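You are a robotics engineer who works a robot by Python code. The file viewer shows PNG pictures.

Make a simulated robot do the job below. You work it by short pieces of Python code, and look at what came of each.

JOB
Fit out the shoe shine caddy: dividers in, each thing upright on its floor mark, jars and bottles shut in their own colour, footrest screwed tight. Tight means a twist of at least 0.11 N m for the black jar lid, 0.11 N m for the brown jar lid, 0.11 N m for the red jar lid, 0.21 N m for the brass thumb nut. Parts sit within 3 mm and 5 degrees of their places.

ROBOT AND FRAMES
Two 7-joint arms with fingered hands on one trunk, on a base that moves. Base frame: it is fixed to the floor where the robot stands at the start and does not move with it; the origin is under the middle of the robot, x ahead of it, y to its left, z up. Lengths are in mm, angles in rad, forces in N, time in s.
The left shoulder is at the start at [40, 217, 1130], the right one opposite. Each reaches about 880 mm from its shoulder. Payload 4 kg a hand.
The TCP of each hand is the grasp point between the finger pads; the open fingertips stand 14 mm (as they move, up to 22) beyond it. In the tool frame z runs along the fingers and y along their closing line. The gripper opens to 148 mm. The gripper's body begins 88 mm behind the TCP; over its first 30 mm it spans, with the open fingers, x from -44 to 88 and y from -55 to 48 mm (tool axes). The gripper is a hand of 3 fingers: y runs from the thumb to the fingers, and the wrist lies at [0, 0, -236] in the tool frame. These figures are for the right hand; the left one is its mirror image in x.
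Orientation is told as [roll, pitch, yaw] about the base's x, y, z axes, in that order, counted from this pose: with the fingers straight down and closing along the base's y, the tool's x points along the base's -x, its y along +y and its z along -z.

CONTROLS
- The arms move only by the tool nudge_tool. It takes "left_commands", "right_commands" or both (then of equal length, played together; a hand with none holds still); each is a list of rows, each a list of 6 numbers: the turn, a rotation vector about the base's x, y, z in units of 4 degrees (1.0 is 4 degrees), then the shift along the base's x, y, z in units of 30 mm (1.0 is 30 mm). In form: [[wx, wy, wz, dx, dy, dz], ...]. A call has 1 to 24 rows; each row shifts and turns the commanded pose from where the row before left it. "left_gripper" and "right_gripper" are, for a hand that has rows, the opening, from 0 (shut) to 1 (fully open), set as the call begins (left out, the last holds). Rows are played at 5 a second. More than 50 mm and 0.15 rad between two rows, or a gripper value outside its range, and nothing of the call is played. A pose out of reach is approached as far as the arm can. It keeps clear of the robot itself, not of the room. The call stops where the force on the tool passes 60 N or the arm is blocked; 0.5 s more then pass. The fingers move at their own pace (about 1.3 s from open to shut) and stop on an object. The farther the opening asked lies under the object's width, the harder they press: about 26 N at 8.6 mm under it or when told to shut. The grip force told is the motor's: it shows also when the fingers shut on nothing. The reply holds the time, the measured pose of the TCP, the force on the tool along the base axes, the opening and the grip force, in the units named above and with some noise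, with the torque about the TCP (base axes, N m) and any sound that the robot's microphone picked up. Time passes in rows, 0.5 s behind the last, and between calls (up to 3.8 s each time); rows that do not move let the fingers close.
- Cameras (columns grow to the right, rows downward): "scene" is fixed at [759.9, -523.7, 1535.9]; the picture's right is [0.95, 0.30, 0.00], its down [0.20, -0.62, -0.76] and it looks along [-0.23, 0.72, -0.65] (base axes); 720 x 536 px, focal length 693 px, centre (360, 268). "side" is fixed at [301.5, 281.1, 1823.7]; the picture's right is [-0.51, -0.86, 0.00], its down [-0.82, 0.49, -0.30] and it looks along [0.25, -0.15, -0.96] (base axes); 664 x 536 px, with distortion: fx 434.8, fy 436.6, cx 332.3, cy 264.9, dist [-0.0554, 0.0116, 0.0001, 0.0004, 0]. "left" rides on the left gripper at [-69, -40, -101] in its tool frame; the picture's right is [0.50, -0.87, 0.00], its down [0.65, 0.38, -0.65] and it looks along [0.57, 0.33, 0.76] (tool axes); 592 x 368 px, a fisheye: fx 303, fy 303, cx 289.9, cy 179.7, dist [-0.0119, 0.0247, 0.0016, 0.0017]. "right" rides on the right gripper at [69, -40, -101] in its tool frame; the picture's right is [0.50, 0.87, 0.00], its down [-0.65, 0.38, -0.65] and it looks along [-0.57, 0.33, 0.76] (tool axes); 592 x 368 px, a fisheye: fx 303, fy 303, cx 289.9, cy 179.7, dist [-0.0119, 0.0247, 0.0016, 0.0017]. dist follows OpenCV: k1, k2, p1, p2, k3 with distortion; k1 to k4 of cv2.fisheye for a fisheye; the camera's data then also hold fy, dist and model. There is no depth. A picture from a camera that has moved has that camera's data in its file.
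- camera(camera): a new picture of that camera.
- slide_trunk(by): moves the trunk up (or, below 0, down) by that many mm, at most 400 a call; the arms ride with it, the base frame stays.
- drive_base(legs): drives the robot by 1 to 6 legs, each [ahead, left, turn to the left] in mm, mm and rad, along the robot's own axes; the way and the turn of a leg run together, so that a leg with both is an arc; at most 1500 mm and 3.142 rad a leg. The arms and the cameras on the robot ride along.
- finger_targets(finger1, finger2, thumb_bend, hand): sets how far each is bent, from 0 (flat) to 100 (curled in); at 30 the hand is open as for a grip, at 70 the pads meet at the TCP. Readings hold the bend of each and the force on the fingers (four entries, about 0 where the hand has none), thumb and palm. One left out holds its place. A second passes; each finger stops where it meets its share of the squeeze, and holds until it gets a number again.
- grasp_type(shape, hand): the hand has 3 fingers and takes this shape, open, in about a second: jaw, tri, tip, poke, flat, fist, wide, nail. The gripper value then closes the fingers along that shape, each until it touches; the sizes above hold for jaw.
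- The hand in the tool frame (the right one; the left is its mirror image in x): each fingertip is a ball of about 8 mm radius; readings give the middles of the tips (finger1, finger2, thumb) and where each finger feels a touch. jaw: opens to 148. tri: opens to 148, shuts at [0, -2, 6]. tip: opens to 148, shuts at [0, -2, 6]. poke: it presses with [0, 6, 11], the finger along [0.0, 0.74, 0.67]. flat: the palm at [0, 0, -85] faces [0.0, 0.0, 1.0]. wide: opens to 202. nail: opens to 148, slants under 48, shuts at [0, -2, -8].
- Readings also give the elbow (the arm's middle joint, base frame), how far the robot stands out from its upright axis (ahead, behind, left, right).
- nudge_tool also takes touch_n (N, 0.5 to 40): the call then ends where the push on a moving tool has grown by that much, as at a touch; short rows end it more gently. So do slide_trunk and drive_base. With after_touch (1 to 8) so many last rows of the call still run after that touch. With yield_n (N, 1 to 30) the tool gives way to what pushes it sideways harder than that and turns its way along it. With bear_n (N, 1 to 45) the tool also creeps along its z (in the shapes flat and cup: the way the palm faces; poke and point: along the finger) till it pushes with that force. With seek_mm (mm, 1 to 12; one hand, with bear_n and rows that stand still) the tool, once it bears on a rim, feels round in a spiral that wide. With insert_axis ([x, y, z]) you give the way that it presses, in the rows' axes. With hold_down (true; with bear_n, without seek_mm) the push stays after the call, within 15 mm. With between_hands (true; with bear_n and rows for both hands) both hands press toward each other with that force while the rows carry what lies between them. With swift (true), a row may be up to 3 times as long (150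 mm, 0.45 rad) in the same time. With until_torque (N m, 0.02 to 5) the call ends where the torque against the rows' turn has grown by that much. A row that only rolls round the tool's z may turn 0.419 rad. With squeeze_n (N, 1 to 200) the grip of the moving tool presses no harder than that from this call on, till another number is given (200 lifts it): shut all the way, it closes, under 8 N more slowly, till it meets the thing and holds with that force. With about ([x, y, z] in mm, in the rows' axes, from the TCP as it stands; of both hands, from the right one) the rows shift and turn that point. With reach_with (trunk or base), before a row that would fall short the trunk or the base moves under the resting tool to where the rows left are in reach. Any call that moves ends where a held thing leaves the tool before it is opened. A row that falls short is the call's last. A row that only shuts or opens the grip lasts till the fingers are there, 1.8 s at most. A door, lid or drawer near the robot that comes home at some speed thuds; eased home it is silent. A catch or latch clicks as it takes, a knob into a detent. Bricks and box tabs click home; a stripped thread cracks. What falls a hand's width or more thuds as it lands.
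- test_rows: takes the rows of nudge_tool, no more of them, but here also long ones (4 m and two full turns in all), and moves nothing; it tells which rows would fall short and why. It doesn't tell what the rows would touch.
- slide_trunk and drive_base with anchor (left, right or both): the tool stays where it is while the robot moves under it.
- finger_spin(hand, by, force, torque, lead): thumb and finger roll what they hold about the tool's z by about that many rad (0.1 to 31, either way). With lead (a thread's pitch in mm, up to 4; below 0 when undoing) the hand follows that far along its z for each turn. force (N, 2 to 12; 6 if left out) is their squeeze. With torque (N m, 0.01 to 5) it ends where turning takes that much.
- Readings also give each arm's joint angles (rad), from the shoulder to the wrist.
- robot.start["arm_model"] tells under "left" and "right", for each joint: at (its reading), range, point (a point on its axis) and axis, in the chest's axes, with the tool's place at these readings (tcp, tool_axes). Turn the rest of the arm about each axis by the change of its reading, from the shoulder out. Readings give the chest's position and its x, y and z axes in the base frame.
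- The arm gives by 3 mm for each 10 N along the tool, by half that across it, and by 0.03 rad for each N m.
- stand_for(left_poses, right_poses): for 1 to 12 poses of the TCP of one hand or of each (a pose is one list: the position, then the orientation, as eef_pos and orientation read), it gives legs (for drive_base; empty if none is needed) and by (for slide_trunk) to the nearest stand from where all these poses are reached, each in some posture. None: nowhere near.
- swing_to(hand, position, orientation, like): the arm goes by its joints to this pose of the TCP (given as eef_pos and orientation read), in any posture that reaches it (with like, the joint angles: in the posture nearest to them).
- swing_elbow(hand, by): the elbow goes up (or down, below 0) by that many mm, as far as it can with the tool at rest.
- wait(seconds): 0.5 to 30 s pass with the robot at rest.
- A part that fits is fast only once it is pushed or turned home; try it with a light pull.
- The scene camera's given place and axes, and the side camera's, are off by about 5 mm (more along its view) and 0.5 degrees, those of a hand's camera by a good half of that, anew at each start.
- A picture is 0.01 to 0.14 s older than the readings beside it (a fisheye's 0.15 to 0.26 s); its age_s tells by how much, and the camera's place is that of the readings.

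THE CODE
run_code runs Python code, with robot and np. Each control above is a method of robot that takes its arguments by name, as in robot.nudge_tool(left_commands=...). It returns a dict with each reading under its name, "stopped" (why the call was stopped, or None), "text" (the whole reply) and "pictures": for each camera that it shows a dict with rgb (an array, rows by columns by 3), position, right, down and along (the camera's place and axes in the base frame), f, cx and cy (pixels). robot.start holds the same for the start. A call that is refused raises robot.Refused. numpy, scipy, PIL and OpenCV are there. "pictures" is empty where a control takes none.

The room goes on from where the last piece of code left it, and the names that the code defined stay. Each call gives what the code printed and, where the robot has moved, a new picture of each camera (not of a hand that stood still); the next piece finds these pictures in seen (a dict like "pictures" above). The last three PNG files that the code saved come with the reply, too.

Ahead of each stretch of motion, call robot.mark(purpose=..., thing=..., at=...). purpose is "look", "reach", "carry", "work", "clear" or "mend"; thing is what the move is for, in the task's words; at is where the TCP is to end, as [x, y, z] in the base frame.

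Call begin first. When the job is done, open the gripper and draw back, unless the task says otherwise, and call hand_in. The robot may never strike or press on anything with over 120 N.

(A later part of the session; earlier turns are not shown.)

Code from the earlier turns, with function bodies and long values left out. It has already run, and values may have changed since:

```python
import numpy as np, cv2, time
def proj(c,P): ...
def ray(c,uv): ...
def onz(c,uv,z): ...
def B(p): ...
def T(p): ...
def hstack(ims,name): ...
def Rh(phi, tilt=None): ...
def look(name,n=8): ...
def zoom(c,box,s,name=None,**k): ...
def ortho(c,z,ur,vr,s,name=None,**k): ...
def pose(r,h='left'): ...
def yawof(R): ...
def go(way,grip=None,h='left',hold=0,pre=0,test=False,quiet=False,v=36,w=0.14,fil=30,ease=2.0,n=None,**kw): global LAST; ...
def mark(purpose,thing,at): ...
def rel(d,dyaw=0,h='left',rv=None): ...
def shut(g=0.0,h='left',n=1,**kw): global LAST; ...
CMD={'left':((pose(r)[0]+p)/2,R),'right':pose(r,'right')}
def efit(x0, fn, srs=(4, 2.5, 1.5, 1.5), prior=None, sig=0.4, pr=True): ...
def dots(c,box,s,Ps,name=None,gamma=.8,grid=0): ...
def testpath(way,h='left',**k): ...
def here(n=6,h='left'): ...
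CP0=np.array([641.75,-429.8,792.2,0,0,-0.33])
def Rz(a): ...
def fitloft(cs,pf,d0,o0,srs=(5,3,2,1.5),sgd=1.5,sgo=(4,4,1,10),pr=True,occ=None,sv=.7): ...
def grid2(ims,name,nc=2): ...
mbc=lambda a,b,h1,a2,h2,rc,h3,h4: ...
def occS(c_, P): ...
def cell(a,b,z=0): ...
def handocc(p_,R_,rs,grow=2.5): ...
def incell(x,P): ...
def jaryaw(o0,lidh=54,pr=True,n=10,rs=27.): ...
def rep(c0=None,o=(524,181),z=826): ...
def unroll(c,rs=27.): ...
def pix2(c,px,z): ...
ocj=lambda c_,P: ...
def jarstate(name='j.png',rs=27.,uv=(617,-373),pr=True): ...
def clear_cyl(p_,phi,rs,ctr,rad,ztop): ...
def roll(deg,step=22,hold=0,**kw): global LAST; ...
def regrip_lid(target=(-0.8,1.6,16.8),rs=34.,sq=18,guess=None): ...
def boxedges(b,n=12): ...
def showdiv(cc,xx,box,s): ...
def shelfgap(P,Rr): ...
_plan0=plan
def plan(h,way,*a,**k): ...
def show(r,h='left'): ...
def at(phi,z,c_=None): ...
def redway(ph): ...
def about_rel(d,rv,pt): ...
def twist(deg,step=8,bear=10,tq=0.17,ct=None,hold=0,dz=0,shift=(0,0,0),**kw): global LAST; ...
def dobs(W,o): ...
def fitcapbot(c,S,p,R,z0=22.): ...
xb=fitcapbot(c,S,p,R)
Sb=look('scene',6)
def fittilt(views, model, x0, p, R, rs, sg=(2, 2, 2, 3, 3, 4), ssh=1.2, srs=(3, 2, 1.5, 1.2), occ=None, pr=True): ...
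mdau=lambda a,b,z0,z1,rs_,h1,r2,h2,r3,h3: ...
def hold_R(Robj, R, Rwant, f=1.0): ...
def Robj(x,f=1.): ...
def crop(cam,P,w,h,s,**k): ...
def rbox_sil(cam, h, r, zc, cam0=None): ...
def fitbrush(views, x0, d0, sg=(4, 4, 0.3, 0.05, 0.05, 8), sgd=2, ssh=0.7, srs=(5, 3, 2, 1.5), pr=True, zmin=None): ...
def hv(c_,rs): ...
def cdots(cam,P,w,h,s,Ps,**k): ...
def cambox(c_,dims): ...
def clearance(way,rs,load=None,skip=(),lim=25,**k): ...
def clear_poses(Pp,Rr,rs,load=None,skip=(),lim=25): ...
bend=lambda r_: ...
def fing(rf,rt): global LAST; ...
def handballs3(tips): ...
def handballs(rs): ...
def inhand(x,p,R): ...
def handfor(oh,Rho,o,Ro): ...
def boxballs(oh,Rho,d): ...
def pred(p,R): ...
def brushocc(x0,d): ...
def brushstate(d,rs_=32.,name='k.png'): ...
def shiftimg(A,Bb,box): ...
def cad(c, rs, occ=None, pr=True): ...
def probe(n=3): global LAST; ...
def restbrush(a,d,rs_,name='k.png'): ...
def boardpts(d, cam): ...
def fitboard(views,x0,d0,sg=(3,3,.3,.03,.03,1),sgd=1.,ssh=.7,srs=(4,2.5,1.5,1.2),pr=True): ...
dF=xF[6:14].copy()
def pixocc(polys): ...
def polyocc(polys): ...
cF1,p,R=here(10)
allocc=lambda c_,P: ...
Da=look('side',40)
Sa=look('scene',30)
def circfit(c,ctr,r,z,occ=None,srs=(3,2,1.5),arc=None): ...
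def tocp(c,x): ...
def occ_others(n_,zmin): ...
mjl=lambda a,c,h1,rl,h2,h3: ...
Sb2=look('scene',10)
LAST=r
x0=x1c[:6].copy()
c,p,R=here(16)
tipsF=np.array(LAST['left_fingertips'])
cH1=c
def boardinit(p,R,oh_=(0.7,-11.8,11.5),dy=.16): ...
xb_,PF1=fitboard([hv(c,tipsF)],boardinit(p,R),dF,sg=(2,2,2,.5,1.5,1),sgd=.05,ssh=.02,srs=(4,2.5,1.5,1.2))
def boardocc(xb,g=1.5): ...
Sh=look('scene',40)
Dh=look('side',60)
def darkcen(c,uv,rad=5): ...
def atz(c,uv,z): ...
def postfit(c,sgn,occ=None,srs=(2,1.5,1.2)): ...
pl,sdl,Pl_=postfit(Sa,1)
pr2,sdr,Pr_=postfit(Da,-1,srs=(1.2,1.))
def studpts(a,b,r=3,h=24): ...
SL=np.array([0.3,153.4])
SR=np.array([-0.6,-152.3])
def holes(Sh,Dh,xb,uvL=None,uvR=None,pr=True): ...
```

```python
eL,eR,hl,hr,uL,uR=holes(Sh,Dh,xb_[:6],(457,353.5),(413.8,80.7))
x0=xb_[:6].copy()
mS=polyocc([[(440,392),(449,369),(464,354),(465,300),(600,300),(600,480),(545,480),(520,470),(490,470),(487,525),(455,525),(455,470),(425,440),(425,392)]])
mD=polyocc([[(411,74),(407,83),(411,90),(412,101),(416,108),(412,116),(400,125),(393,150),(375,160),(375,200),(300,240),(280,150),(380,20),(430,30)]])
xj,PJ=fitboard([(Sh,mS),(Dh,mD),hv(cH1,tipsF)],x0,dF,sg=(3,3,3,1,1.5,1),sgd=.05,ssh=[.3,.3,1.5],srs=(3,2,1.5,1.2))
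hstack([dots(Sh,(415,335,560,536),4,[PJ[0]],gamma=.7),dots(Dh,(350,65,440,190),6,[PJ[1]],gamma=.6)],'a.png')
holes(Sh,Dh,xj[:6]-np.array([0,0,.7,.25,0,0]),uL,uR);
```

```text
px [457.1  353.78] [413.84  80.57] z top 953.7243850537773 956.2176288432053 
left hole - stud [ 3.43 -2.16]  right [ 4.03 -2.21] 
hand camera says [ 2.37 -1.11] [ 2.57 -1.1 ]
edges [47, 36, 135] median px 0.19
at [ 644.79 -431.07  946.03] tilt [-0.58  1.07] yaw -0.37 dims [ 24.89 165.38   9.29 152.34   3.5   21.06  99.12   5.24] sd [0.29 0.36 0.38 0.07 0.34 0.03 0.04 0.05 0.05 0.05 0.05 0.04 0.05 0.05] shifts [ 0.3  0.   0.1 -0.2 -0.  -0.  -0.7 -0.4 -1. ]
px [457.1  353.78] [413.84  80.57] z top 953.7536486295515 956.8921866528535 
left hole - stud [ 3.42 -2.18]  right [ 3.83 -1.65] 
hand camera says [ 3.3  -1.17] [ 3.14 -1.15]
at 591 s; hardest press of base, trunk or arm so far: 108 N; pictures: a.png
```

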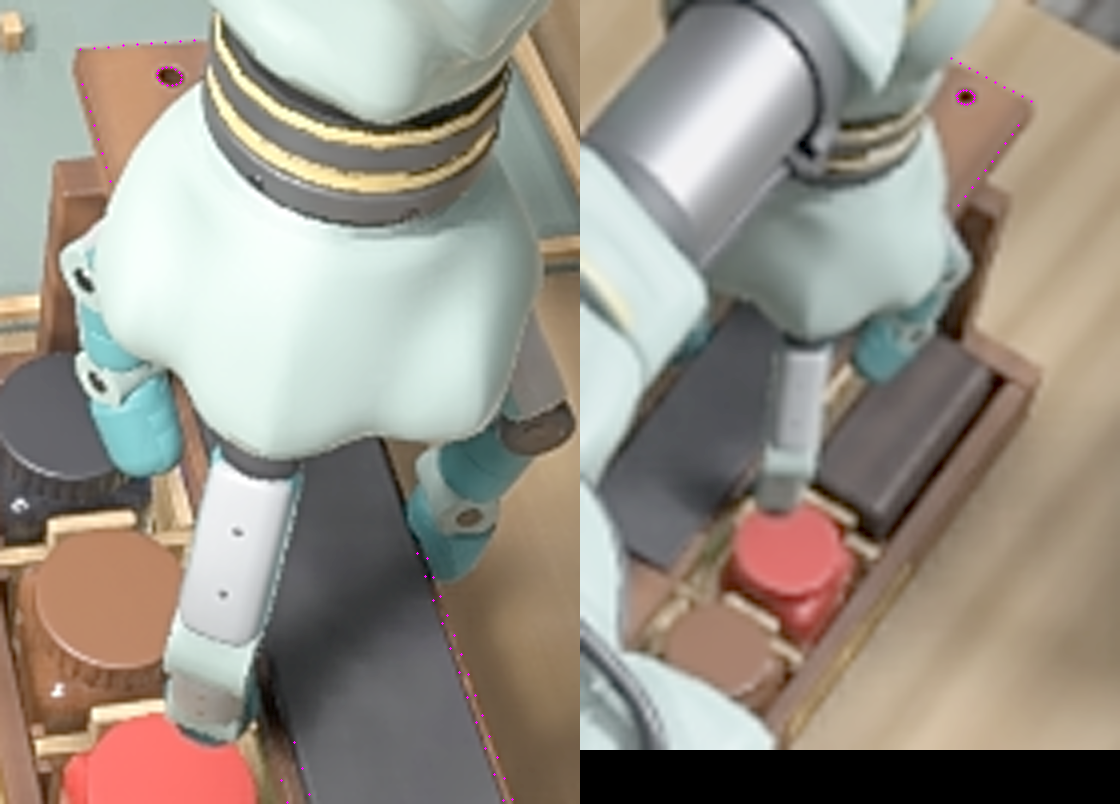

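```python
go([rel([-3.65,2.05,-7],-.08)],v=3,ease=1,hold=6)
def meas(n=40,oh_=(0,-12.4,11.8)):
    c,p,R=here(12); tp_=np.array(LAST['left_fingertips']); Sh=look('scene',n); Dh=look('side',n)
    xb,PF1=fitboard([hv(c,tp_)],boardinit(p,R,oh_,0.),dF,sg=(2,2,2,1,1.5,1),sgd=.05,ssh=.02,srs=(5,3,2,1.5,1.2),pr=False)
    print('board',xb[:6],'in hand',R.T@(xb[:3]-p),yawof(R)-90-xb[5])
    o=holes(Sh,Dh,xb[:6]+np.array([0,0,.3,0,0,0]))
    hstack([dots(Sh,(425,340,480,395),12,[studpts(*SL)],gamma=.8),dots(Dh,(395,70,430,108),17,[studpts(*SR)],gamma=.6)],'a.png')
    return o,xb,p,R
o,xb_,p,R=meas()
```

```text
t 593.2 uvz [ 628.39 -427.53  949.8 ] yaw 89.65 tilt [0.17 0.11] F [-0.1   0.27 -1.3 ] M [-0.03  0.03  0.01] open 54.5 grip 10.0 STOP: None
   ff [5.4, 4.7, 0.0, 0.1, 10.1, 0.1] tips [[-34.1, 18.4, 7.1], [33.5, 18.4, 6.6], [-0.3, -41.6, 10.5]] q [1.785, 0.239, -1.702, 1.552, -1.934, 1.806, 1.023] elbow [ 599. -148. 1204.]
    ["left joints allow a turn about the tool's z of: [4.014, -2.443]", 'left_touch: [[-33.8, 13.3, 6.6], [33.8, 12.2, 6.0], [-0.6, -36.8, 9.9]]']
cam tcp [ 628.03 -427.39  950.51] yaw 89.65 tilt [0.26 0.09]
board [ 640.64 -426.86  938.89   -0.74    0.46   -0.3 ] in hand [ -0.59 -12.56  11.67] -0.051216036969266965
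px [451.59 356.97] [414.37  84.73] z top 947.8968543301556 950.4909472672965 
left hole - stud [-2.11 -0.99]  right [-1.68  2.89] 
hand camera says [-1.15  3.01] [-0.95  3.02]
at 593 s; hardest press of base, trunk or arm so far: 108 N; pictures: scene, left, side, a.png
```

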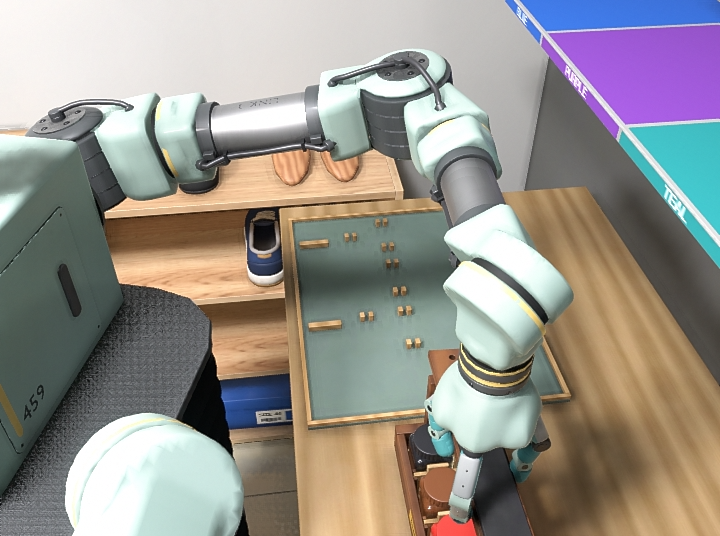

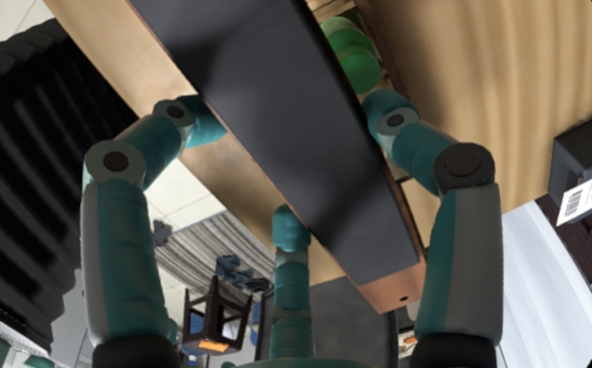

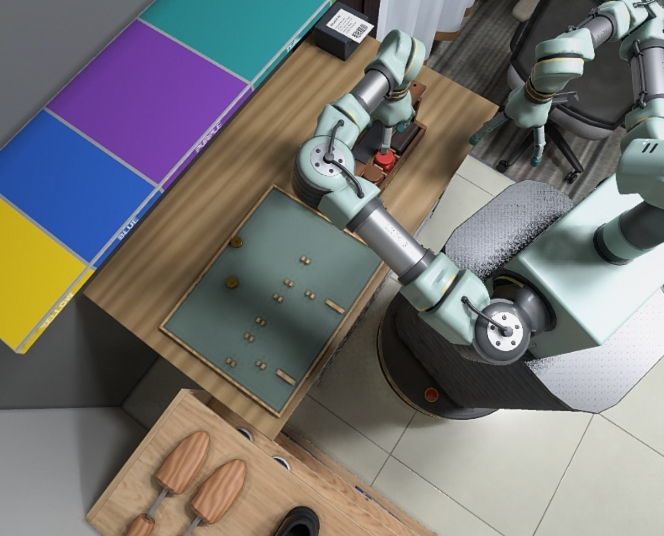

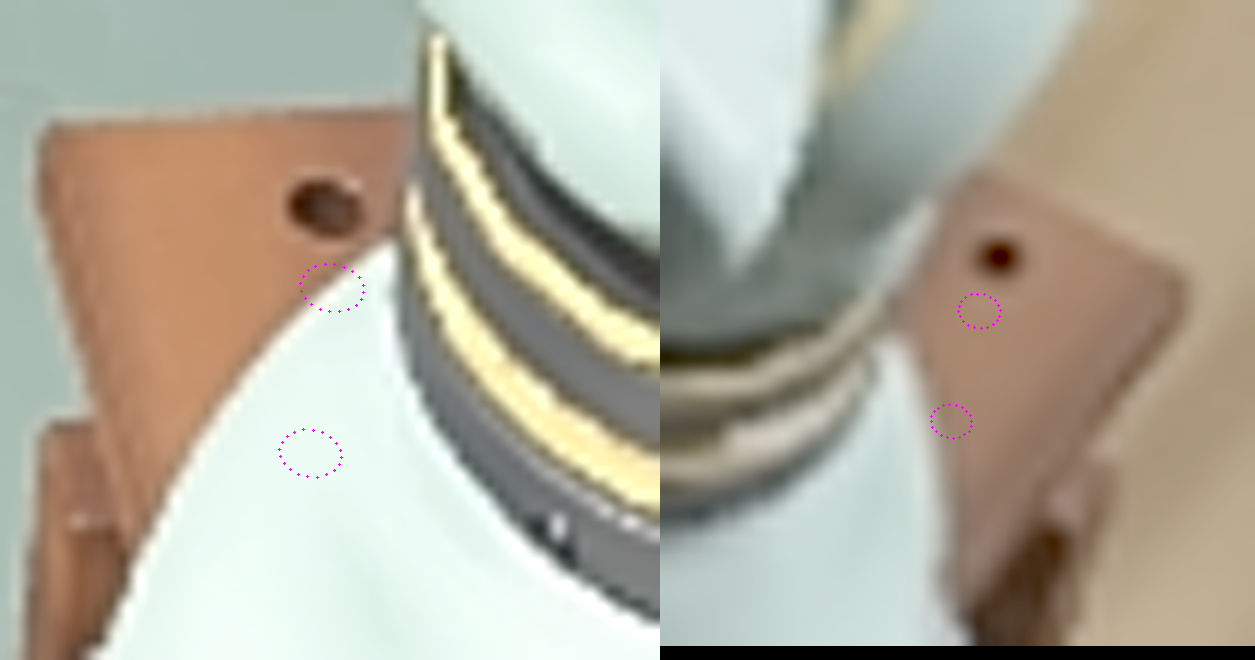

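```python
def solve(o):
    eL,eR,hl,hr=o[:4]; dz=(eR[1]-eL[1])/(0.88+0.81)
    L=eL+dz*np.array([.30,.88]); R_=eR+dz*np.array([.285,-.81]); print('=> left',L.round(2),'right',R_.round(2),'bottom z L,R',(hl[2]-dz-9.3).round(1),(hr[2]-dz-9.3).round(1)); return L,R_
solve(o)
go([rel([1.2,-1.0,0])],v=1,ease=0,hold=4)
o,xb_,p,R=meas(); solve(o);
```

```text
=> left [-1.42  1.03] right [-1.02  1.03] bottom z L,R 936.3 938.9
t 594.5 uvz [ 629.83 -427.53  950.9 ] yaw 89.65 tilt [0.17 0.11] F [-0.24  0.66 -0.6 ] M [-0.02  0.04 -0.02] open 54.5 grip 10.1 STOP: None
   ff [5.3, 4.7, 0.0, 0.0, 10.1, 0.0] tips [[-34.1, 18.4, 7.1], [33.5, 18.4, 6.6], [-0.3, -41.6, 10.5]] q [1.785, 0.236, -1.703, 1.541, -1.934, 1.806, 1.014] elbow [ 599. -145. 1203.]
    ["left joints allow a turn about the tool's z of: [4.014, -2.443]", 'left_touch: [[-34.0, 13.8, 7.0], [33.4, 13.1, 5.9], [0.4, -36.9, 11.3]]']
cam tcp [ 628.78 -428.99  949.62] yaw 89.66 tilt [0.2  0.03]
board [ 641.3  -429.03  937.85   -0.73    0.75   -0.33] in hand [ -0.03 -12.48  11.81] -0.00567190340800211
px [453.6  357.03] [413.88  84.07] z top 946.8520160331962 949.4464537962182 
left hole - stud [ 0.43 -0.44]  right [0.61 1.04] 
hand camera says [-0.34  0.84] [-0.33  0.85]
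=> left [0.69 0.33] right [0.86 0.33] bottom z L,R 936.7 939.3
at 595 s; hardest press of base, trunk or arm so far: 108 N; pictures: scene, side, a.png
```

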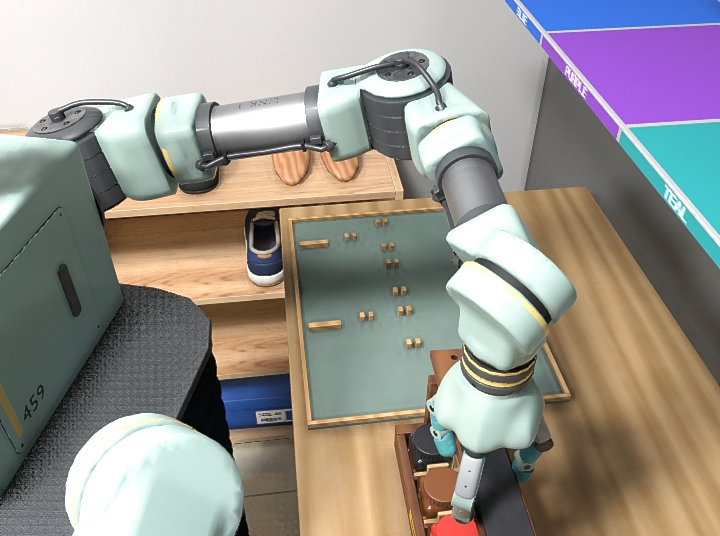

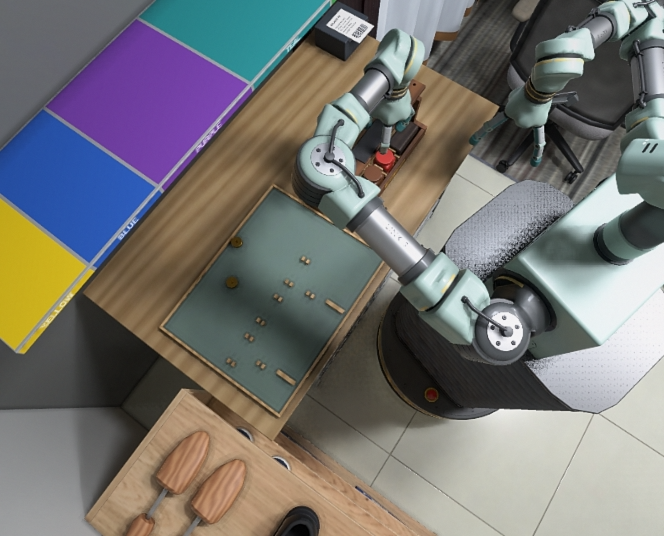

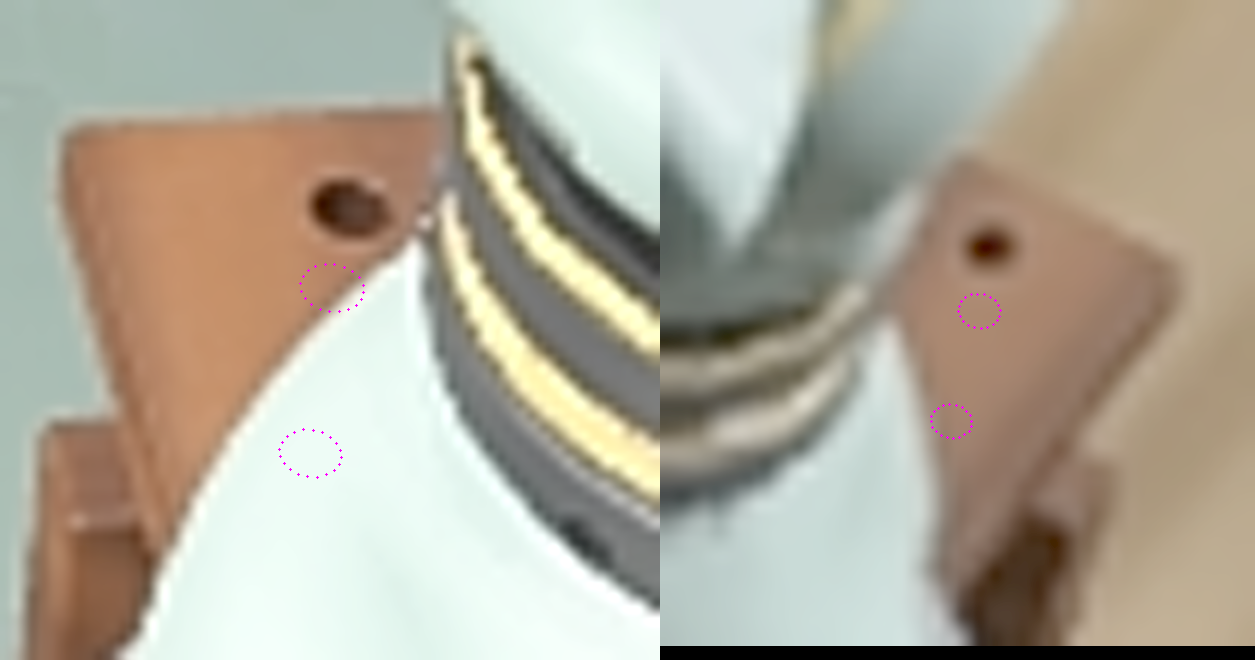

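```python
go([rel([-0.45,-0.2,-1]),rel([-0.45,-0.2,-8])],v=1.2,ease=0,fil=0,hold=2,touch_n=1.6)
print(T(LAST['left_mean force']) if 'left_mean force' in LAST else '')
o,xb_,p,R=meas(); solve(o);
```

```text
t 596.5 uvz [ 629.23 -427.15  941.2 ] yaw 89.65 tilt [0.17 0.11] F [-0.59  0.16 -1.8 ] M [ 0.03  0.01 -0.02] open 54.1 grip 9.9 STOP: None
   ff [5.3, 4.7, 0.1, 0.0, 10.1, 0.0] tips [[-33.8, 18.5, 7.2], [33.5, 18.4, 6.6], [-0.3, -41.6, 10.5]] q [1.77, 0.237, -1.707, 1.55, -1.943, 1.794, 1.028] elbow [ 603. -147. 1197.]
    ["left joints allow a turn about the tool's z of: [4.014, -2.443]", 'left_touch: [[-33.2, 12.5, 6.7], [33.2, 13.6, 6.4], [-0.1, -36.7, 10.9]]']
[-0.12  0.22 -1.73]
cam tcp [ 629.01 -427.56  940.14] yaw 89.63 tilt [0.25 0.07]
board [ 641.72 -427.52  928.46   -0.69    0.67   -0.34] in hand [ -0.11 -12.66  11.74] -0.0276111112344421
px [451.95 362.32] [413.58  86.7 ] z top 937.5814890396041 939.9401420416165 
left hole - stud [-0.54 -0.03]  right [-0.08  0.44] 
hand camera says [0.09 2.35] [0.04 2.36]
=> left [-0.46  0.21] right [-0.    0.21] bottom z L,R 928.0 930.4
at 597 s; hardest press of base, trunk or arm so far: 108 N; pictures: scene, left, side, a.png
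```

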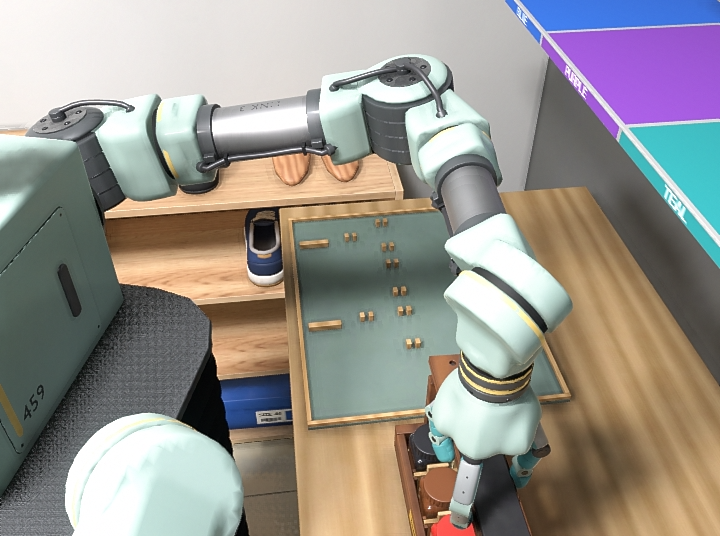

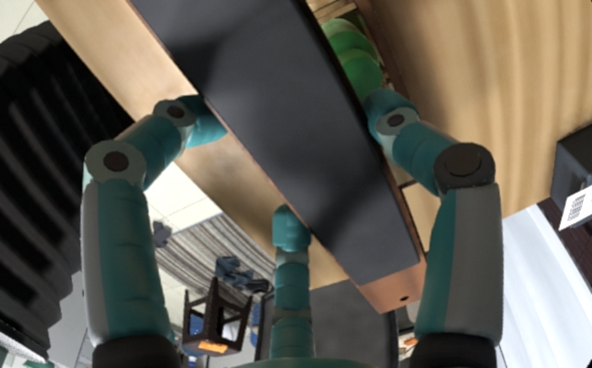

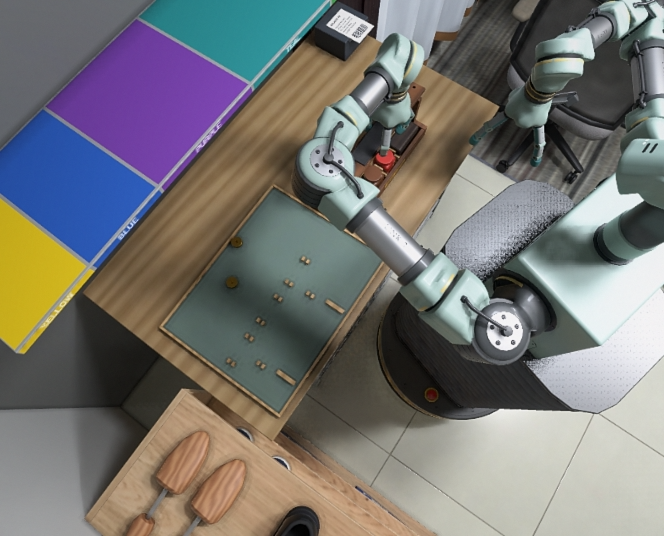

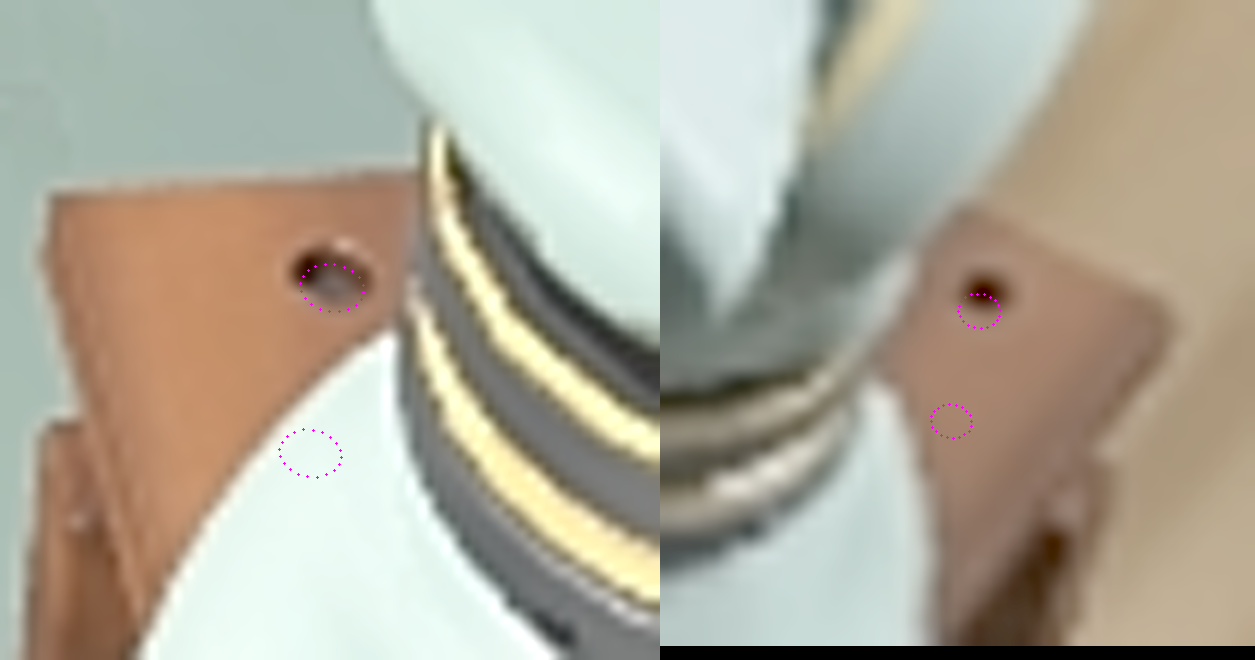

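```python
go([rel([0,0,-13],rv=[.4,0,0]),rel([0,0,-21],rv=[.4,0,0])],v=2.5,ease=0,fil=0,touch_n=4)
F,M=probe(2)
c,p,R=here(12); tp_=np.array(LAST['left_fingertips']); Sh=look('scene',20); Dh=look('side',30)
xb,PF1=fitboard([hv(c,tp_)],boardinit(p,R,(0,-12.5,11.5),0.),dF,sg=(2,2,2,1,1.5,1),sgd=.05,ssh=.02,srs=(5,3,2,1.5,1.2),pr=False)
print('board',xb[:6],'in hand',R.T@(xb[:3]-p)); cSeat=c
hstack([zoom(Sh,(420,345,480,400),11,gamma=.8),zoom(Dh,(395,70,430,108),16,gamma=.6),zoom(c,(350,250,440,330),7,gamma=.6)],'a.png')
```

```text
t 599.0 uvz [ 627.66 -428.4   925.4 ] yaw 89.71 tilt [0.12 0.63] F [-0.1   0.49 -1.6 ] M [0.   0.01 0.02] open 54.2 grip 10.6 STOP: stopped in row 9 (left hand): the force on the tool changed by as much as was asked; the commanded pose now lies on the row's line, as far along as the tool got
   ff [5.3, 4.9, 0.0, 0.0, 10.6, 0.0] tips [[-33.0, 18.4, 7.0], [33.5, 18.4, 6.6], [-0.3, -41.6, 10.5]] q [1.744, 0.227, -1.723, 1.546, -1.958, 1.777, 1.042] elbow [ 603. -150. 1189.]
    ["left joints allow a turn about the tool's z of: [4.014, -2.443]", 'left_touch: [[-33.7, 13.0, 7.1], [33.5, 12.6, 5.7], [-0.9, -36.9, 9.1]]']
Traceback (most recent call last):
  File "code288", line 2, in <module>
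    F,M=probe(2)
        ~~~~~^^^
  File "code241", line 4, in probe
    F=np.mean([T(r['left_mean force']) for r in rs_],0); M=np.mean([T(r['left_wrist_torque']) for r in rs_],0); print('F',F,'M',M.round(3)); show(LAST); return F,M
                 ~^^^^^^^^^^^^^^^^^^^
KeyError: 'left_mean force'
at 600 s; hardest press of base, trunk or arm so far: 108 N; pictures: scene, left, side
```

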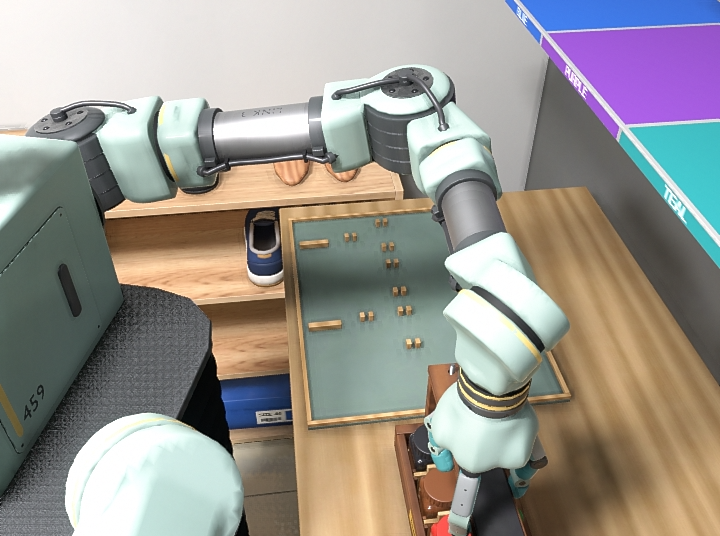

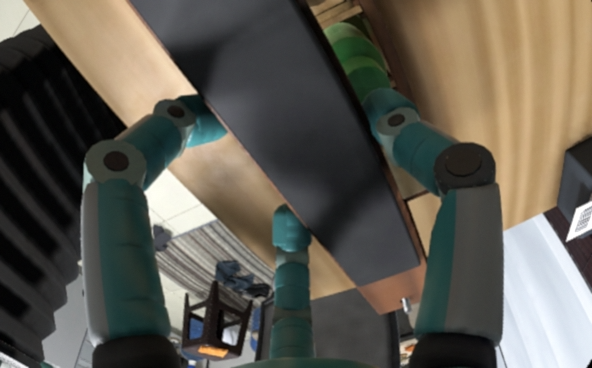

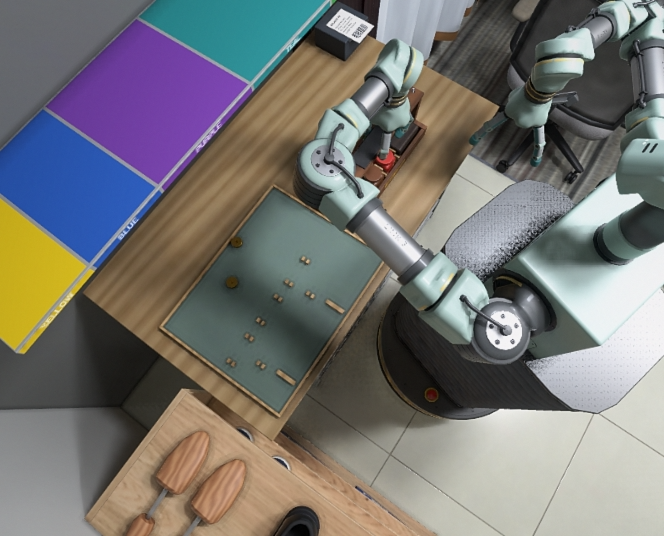

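```python
c,p,R=here(12); tp_=np.array(LAST['left_fingertips']); cSeat=c
xb,PF1=fitboard([hv(c,tp_)],boardinit(p,R,(0,-12.5,11.5),0.),dF,sg=(2,2,2,1,1.5,1),sgd=.05,ssh=.02,srs=(5,3,2,1.5,1.2),pr=False)
print('board',xb[:6],'in hand',R.T@(xb[:3]-p))
CMD['left']=((p+pose(LAST)[0])/2,R)
def tp(way):
    rows,_=_plan0('left',way,v=120,w=0.45,fil=0,ease=0); print(len(rows),robot.test_rows(left_commands=rows[:24])['text'].split('\n')[0:3])
for st in ((641,-582),(642,-277)):
  for ph0 in (215,200):
    P_=np.array([st[0],st[1],965.]); P2=P_-[0,0,28]
    tp([(np.array([630,-428,965.]),Rh(150)),(P_,Rh(ph0)),(P2,Rh(ph0)),(P2,Rh(100)),(P2,Rh(0)),(P2,Rh(-125))])
Sh=look('scene',30); Dh=look('side',30)
hstack([zoom(Sh,(420,345,480,400),11,gamma=.8),zoom(Dh,(395,70,430,108),16,gamma=.6),zoom(c,(370,270,430,330),10,gamma=.6)],'a.png')
hstack([zoom(cF1,(490,45,565,125),8,gamma=.6),zoom(Sh,(500,288,532,320),16,gamma=.6)],'b.png')
```

```text
cam tcp [ 628.57 -429.63  924.31] yaw 89.72 tilt [0.23 0.61]
board [ 641.54 -429.22  913.61   -0.42   -0.97   -0.26] in hand [ -0.36 -12.92  10.76]
19 ['left hand would fall short: row 19 (row 19: joint 7 at its end (1 is at the shoulder); short by 1.0 mm and 0.052 rad; another posture of the arm reaches the last pose; with reach_with the robot looks for a place from which the rows are in reach)', 'left fingertips at the last pose, as now bent (base frame): [[839.0, -291.0, 929.0], [851.0, -226.0, 930.0], [786.0, -248.0, 925.0]]']
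18 ['left hand would fall short: row 18 (row 18: joint 7 at its end (1 is at the shoulder); short by 2.0 mm and 0.052 rad; another posture of the arm reaches the last pose; with reach_with the robot looks for a place from which the rows are in reach)', 'left fingertips at the last pose, as now bent (base frame): [[839.0, -291.0, 929.0], [851.0, -226.0, 930.0], [786.0, -248.0, 925.0]]']
19 ['every row is in reach', 'left fingertips at the last pose, as now bent (base frame): [[711.0, -14.0, 929.0], [724.0, 51.0, 930.0], [658.0, 29.0, 925.0]]']
18 ['every row is in reach', 'left fingertips at the last pose, as now bent (base frame): [[711.0, -14.0, 929.0], [723.0, 51.0, 930.0], [658.0, 29.0, 925.0]]']
at 600 s; hardest press of base, trunk or arm so far: 108 N; pictures: scene, side, a.png, b.png
```

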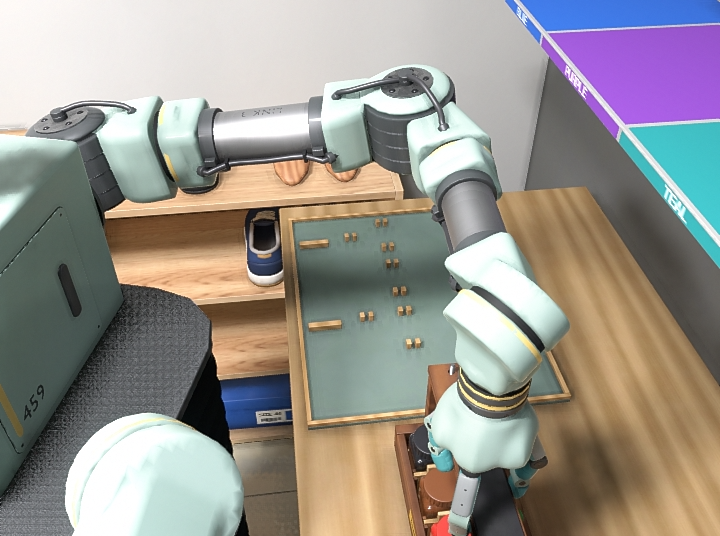

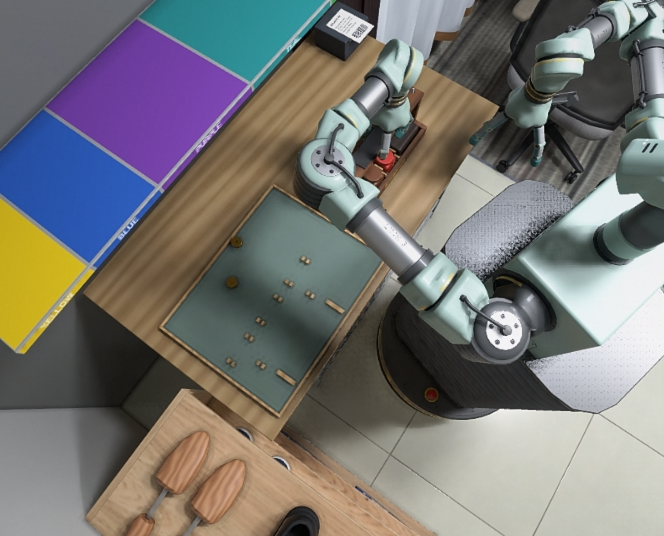

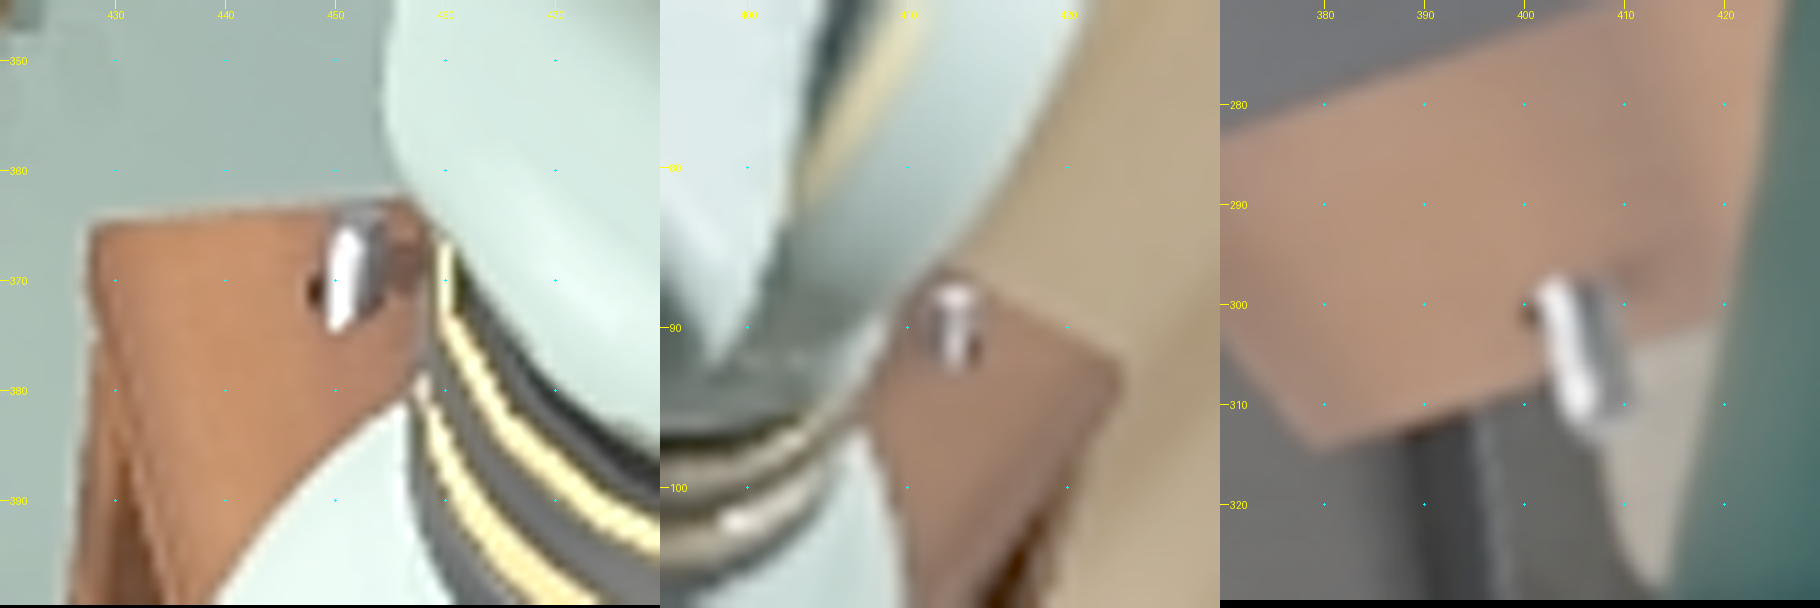

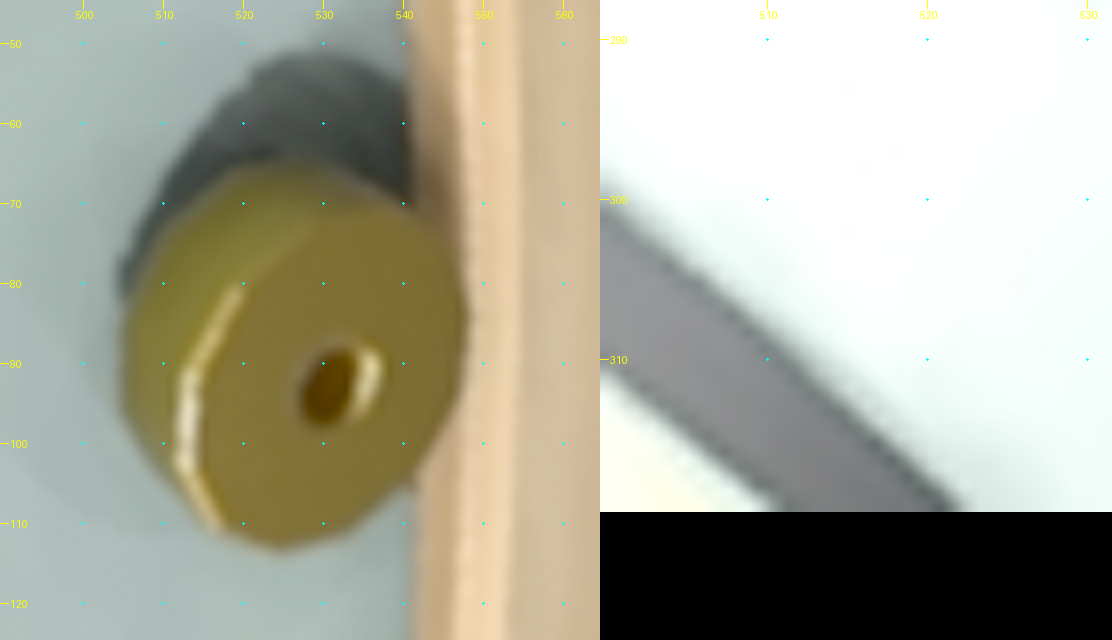

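```python
mnut=lambda r_,h_,ri:[{'r':[(r_,0),(r_,h_),(ri,h_)]}]
for nm_,o0,cs_ in (('A',(752.8,42,783.8),[(Sb,None)]),('B',(807,-47,783.8),[(Sb,None),(cF1,None)]),('B1',(807,-47,783.8),[(cF1,None)]),('B2',(807,-47,783.8),[(Sb2,None)])):
    o4,d4,PP=fitloft(cs_,mnut,np.array([13.1,12.8,3.4]),np.r_[o0,0.],sgd=.4,sgo=(4,4,.3,.01),pr=False); print(nm_,o4,d4)
hstack([ortho(cF1,792.5,(780,840),(-80,-15),9,gamma=.7),ortho(cF1,783.6,(780,840),(-80,-15),9,gamma=.7),ortho(Sb2,792.5,(780,840),(-80,-15),9,gamma=.7)],'a.png')
```

```text
A [753.91  44.24 783.8    0.  ] [12.6  11.82  0.46]
B [808.94 -48.06 784.15   0.  ] [13.5  10.    2.82]
B1 [808.69 -48.5  783.79   0.  ] [13.28 12.34  2.86]
B2 [808.43 -46.32 783.81  -0.  ] [13.77 12.09  1.02]
at 600 s; hardest press of base, trunk or arm so far: 108 N; pictures: a.png
```

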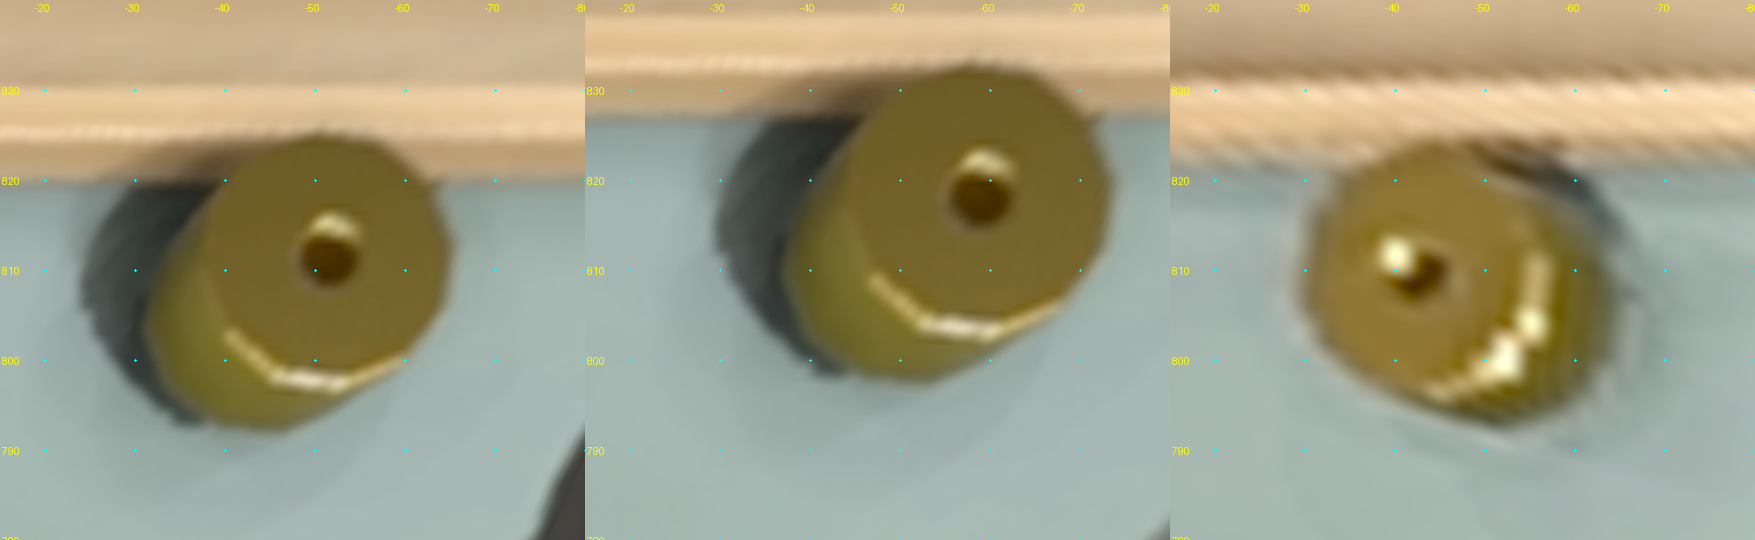

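```python
go([rel([0,0,-2.5])],v=1.3,ease=0,hold=1)
mark('clear','footrest',[630,-425,965])
shut((2*50-16)/148)
RA=Rh(150)
way=[rel([0,0,30]),(np.array([640,-395,972.]),Rh(95)),(np.array([682,-200,970.]),Rh(120)),(np.array([735,-10,872.]),RA),(np.array([753,43,835.]),RA),(np.array([753,43,818.]),RA)]
clearance(way,[50,50,50],lim=40,fil=30); testpath(way)
```

```text
t 600.5 uvz [ 628.47 -428.78  923.2 ] yaw 89.65 tilt [0.4  0.63] F [-0.14 -1.26  1.8 ] M [-0.02 -0.07 -0.02] open 54.5 grip 9.8 STOP: None
   ff [5.5, 5.1, 0.0, 0.0, 9.8, 0.0] tips [[-33.0, 18.4, 7.0], [33.5, 18.4, 6.6], [-0.3, -41.6, 10.5]] q [1.742, 0.229, -1.723, 1.548, -1.962, 1.773, 1.044] elbow [ 600. -150. 1185.]
    ["left joints allow a turn about the tool's z of: [4.014, -2.443]", 'left_touch: [[-33.1, 13.3, 6.9], [32.9, 13.6, 6.4], [-0.5, -36.9, 9.2]]']
t 601.2 uvz [ 628.55 -428.15  921.3 ] yaw 89.76 tilt [0.17 0.69] F [ 0.37 -0.39  0.1 ] M [ 0.03 -0.    0.01] open 51.7 grip 0.1 STOP: None
   ff [0.1, 0.2, 0.0, 0.1, 0.0, 0.0] tips [[-35.2, 19.8, 6.9], [35.2, 20.0, 5.9], [-0.1, -46.0, 9.7]] q [1.738, 0.227, -1.724, 1.546, -1.962, 1.773, 1.044] elbow [ 601. -149. 1182.]
    ["left joints allow a turn about the tool's z of: [4.014, -2.443]"]
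shelf 95 {'studL': (22.1, [659.0, -307.0, 971.0]), 'green': (33.6, [628.0, -429.0, 922.0])}
5 every row is in reach
at 601 s; hardest press of base, trunk or arm so far: 108 N; pictures: scene, left, side
```

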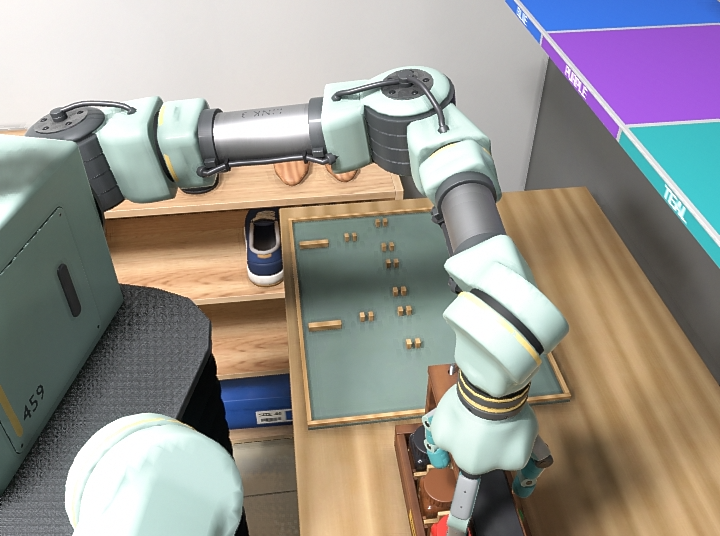

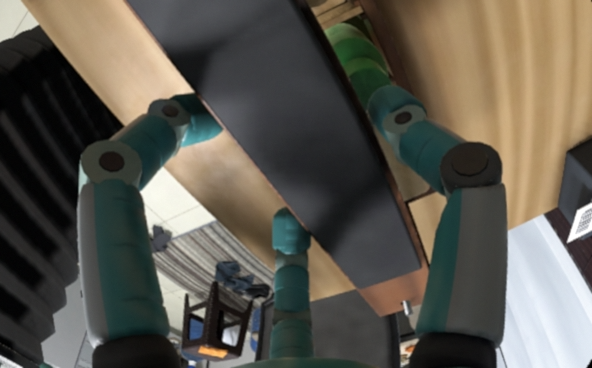

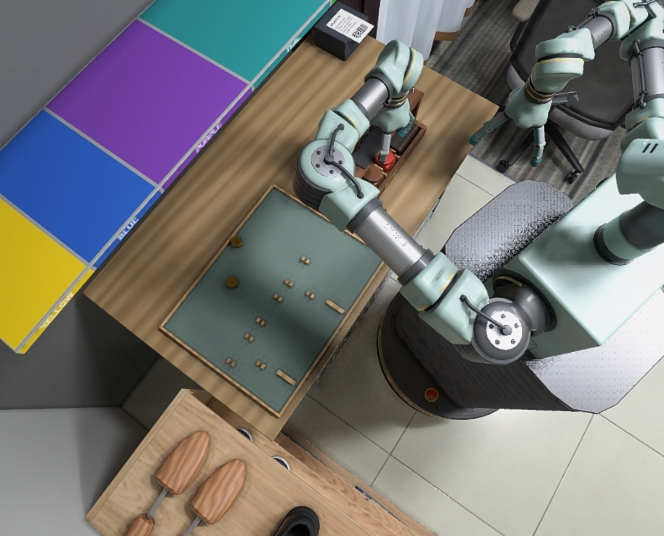

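```python
r=go([rel([0,0,24])],grip=(2*50-16)/148,pre=2,v=10,ease=0,touch_n=None) if False else go([rel([0,0,24])],grip=(2*50-16)/148,pre=2,v=10,ease=0)
assert LAST['left_gripper_width']>70 and abs(LAST['left_ft_force'][2])<1.2
mark('reach','brass thumb nut',[753,43,802])
go(way[1:],grip=(2*25-16)/148,fil=30,hold=4)
cN1,p,R=here(10); tp_=np.array(LAST['left_fingertips'])
oN,dN,PP=fitloft([(cN1,None)],mnut,np.array([13.1,12.5,3.3]),np.r_[753,43,783.8,0.],sgd=.4,sgo=(4,4,1.5,.01),srs=(8,5,3,2,1.5),occ=hv(cN1,tp_)[1])
print('nut - tcp',oN[:3]-p,'tool',R.T@(oN[:3]-p))
cdots(cN1,oN[:3],70,70,7,[PP[0]],gamma=.6).save('a.png')
```

```text
t 602.9 uvz [ 629.09 -426.75  944.8 ] yaw 89.76 tilt [0.17 0.69] F [-1.13  0.42  0.  ] M [ 0.04  0.01 -0.02] open 85.9 grip 0.0 STOP: None
   ff [0.1, 0.0, 0.0, 0.0, 0.0, 0.0] tips [[-44.0, 25.4, 5.9], [44.3, 25.8, 6.8], [0.5, -50.0, 5.4]] q [1.78, 0.229, -1.712, 1.538, -1.936, 1.806, 1.018] elbow [ 597. -150. 1201.]
    ["left joints allow a turn about the tool's z of: [4.014, -2.443]"]
t 608.1 uvz [752.75  44.77 818.5 ] yaw 150.10 tilt [-0.01 -0.13] F [1.15 0.34 0.7 ] M [0.03 0.01 0.  ] open 33.8 grip 0.1 STOP: None
   ff [0.1, 0.0, 0.0, 0.0, 0.1, 0.0] tips [[-22.3, 11.2, 6.1], [21.6, 13.0, 6.4], [-0.5, -24.6, 6.3]] q [1.555, 1.164, -1.792, 1.422, -2.012, 1.59, 1.133] elbow [ 501.  163. 1123.]
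    ["left joints allow a turn about the tool's z of: [4.189, -1.92]"]
cam tcp [752.63  44.52 817.62] yaw 149.99 tilt [ 0.01 -0.18]
edges [103] median px 0.15
at [751.86  41.52 784.05  -0.  ] dims [13.52 12.21  3.15] sd [0.83 1.09 1.33 0.01 0.17 0.33 0.05]
nut - tcp [ -0.77  -3.01 -33.57] tool [ 0.78  2.9  33.58]
at 608 s; hardest press of base, trunk or arm so far: 108 N; pictures: scene, left, side, a.png
```

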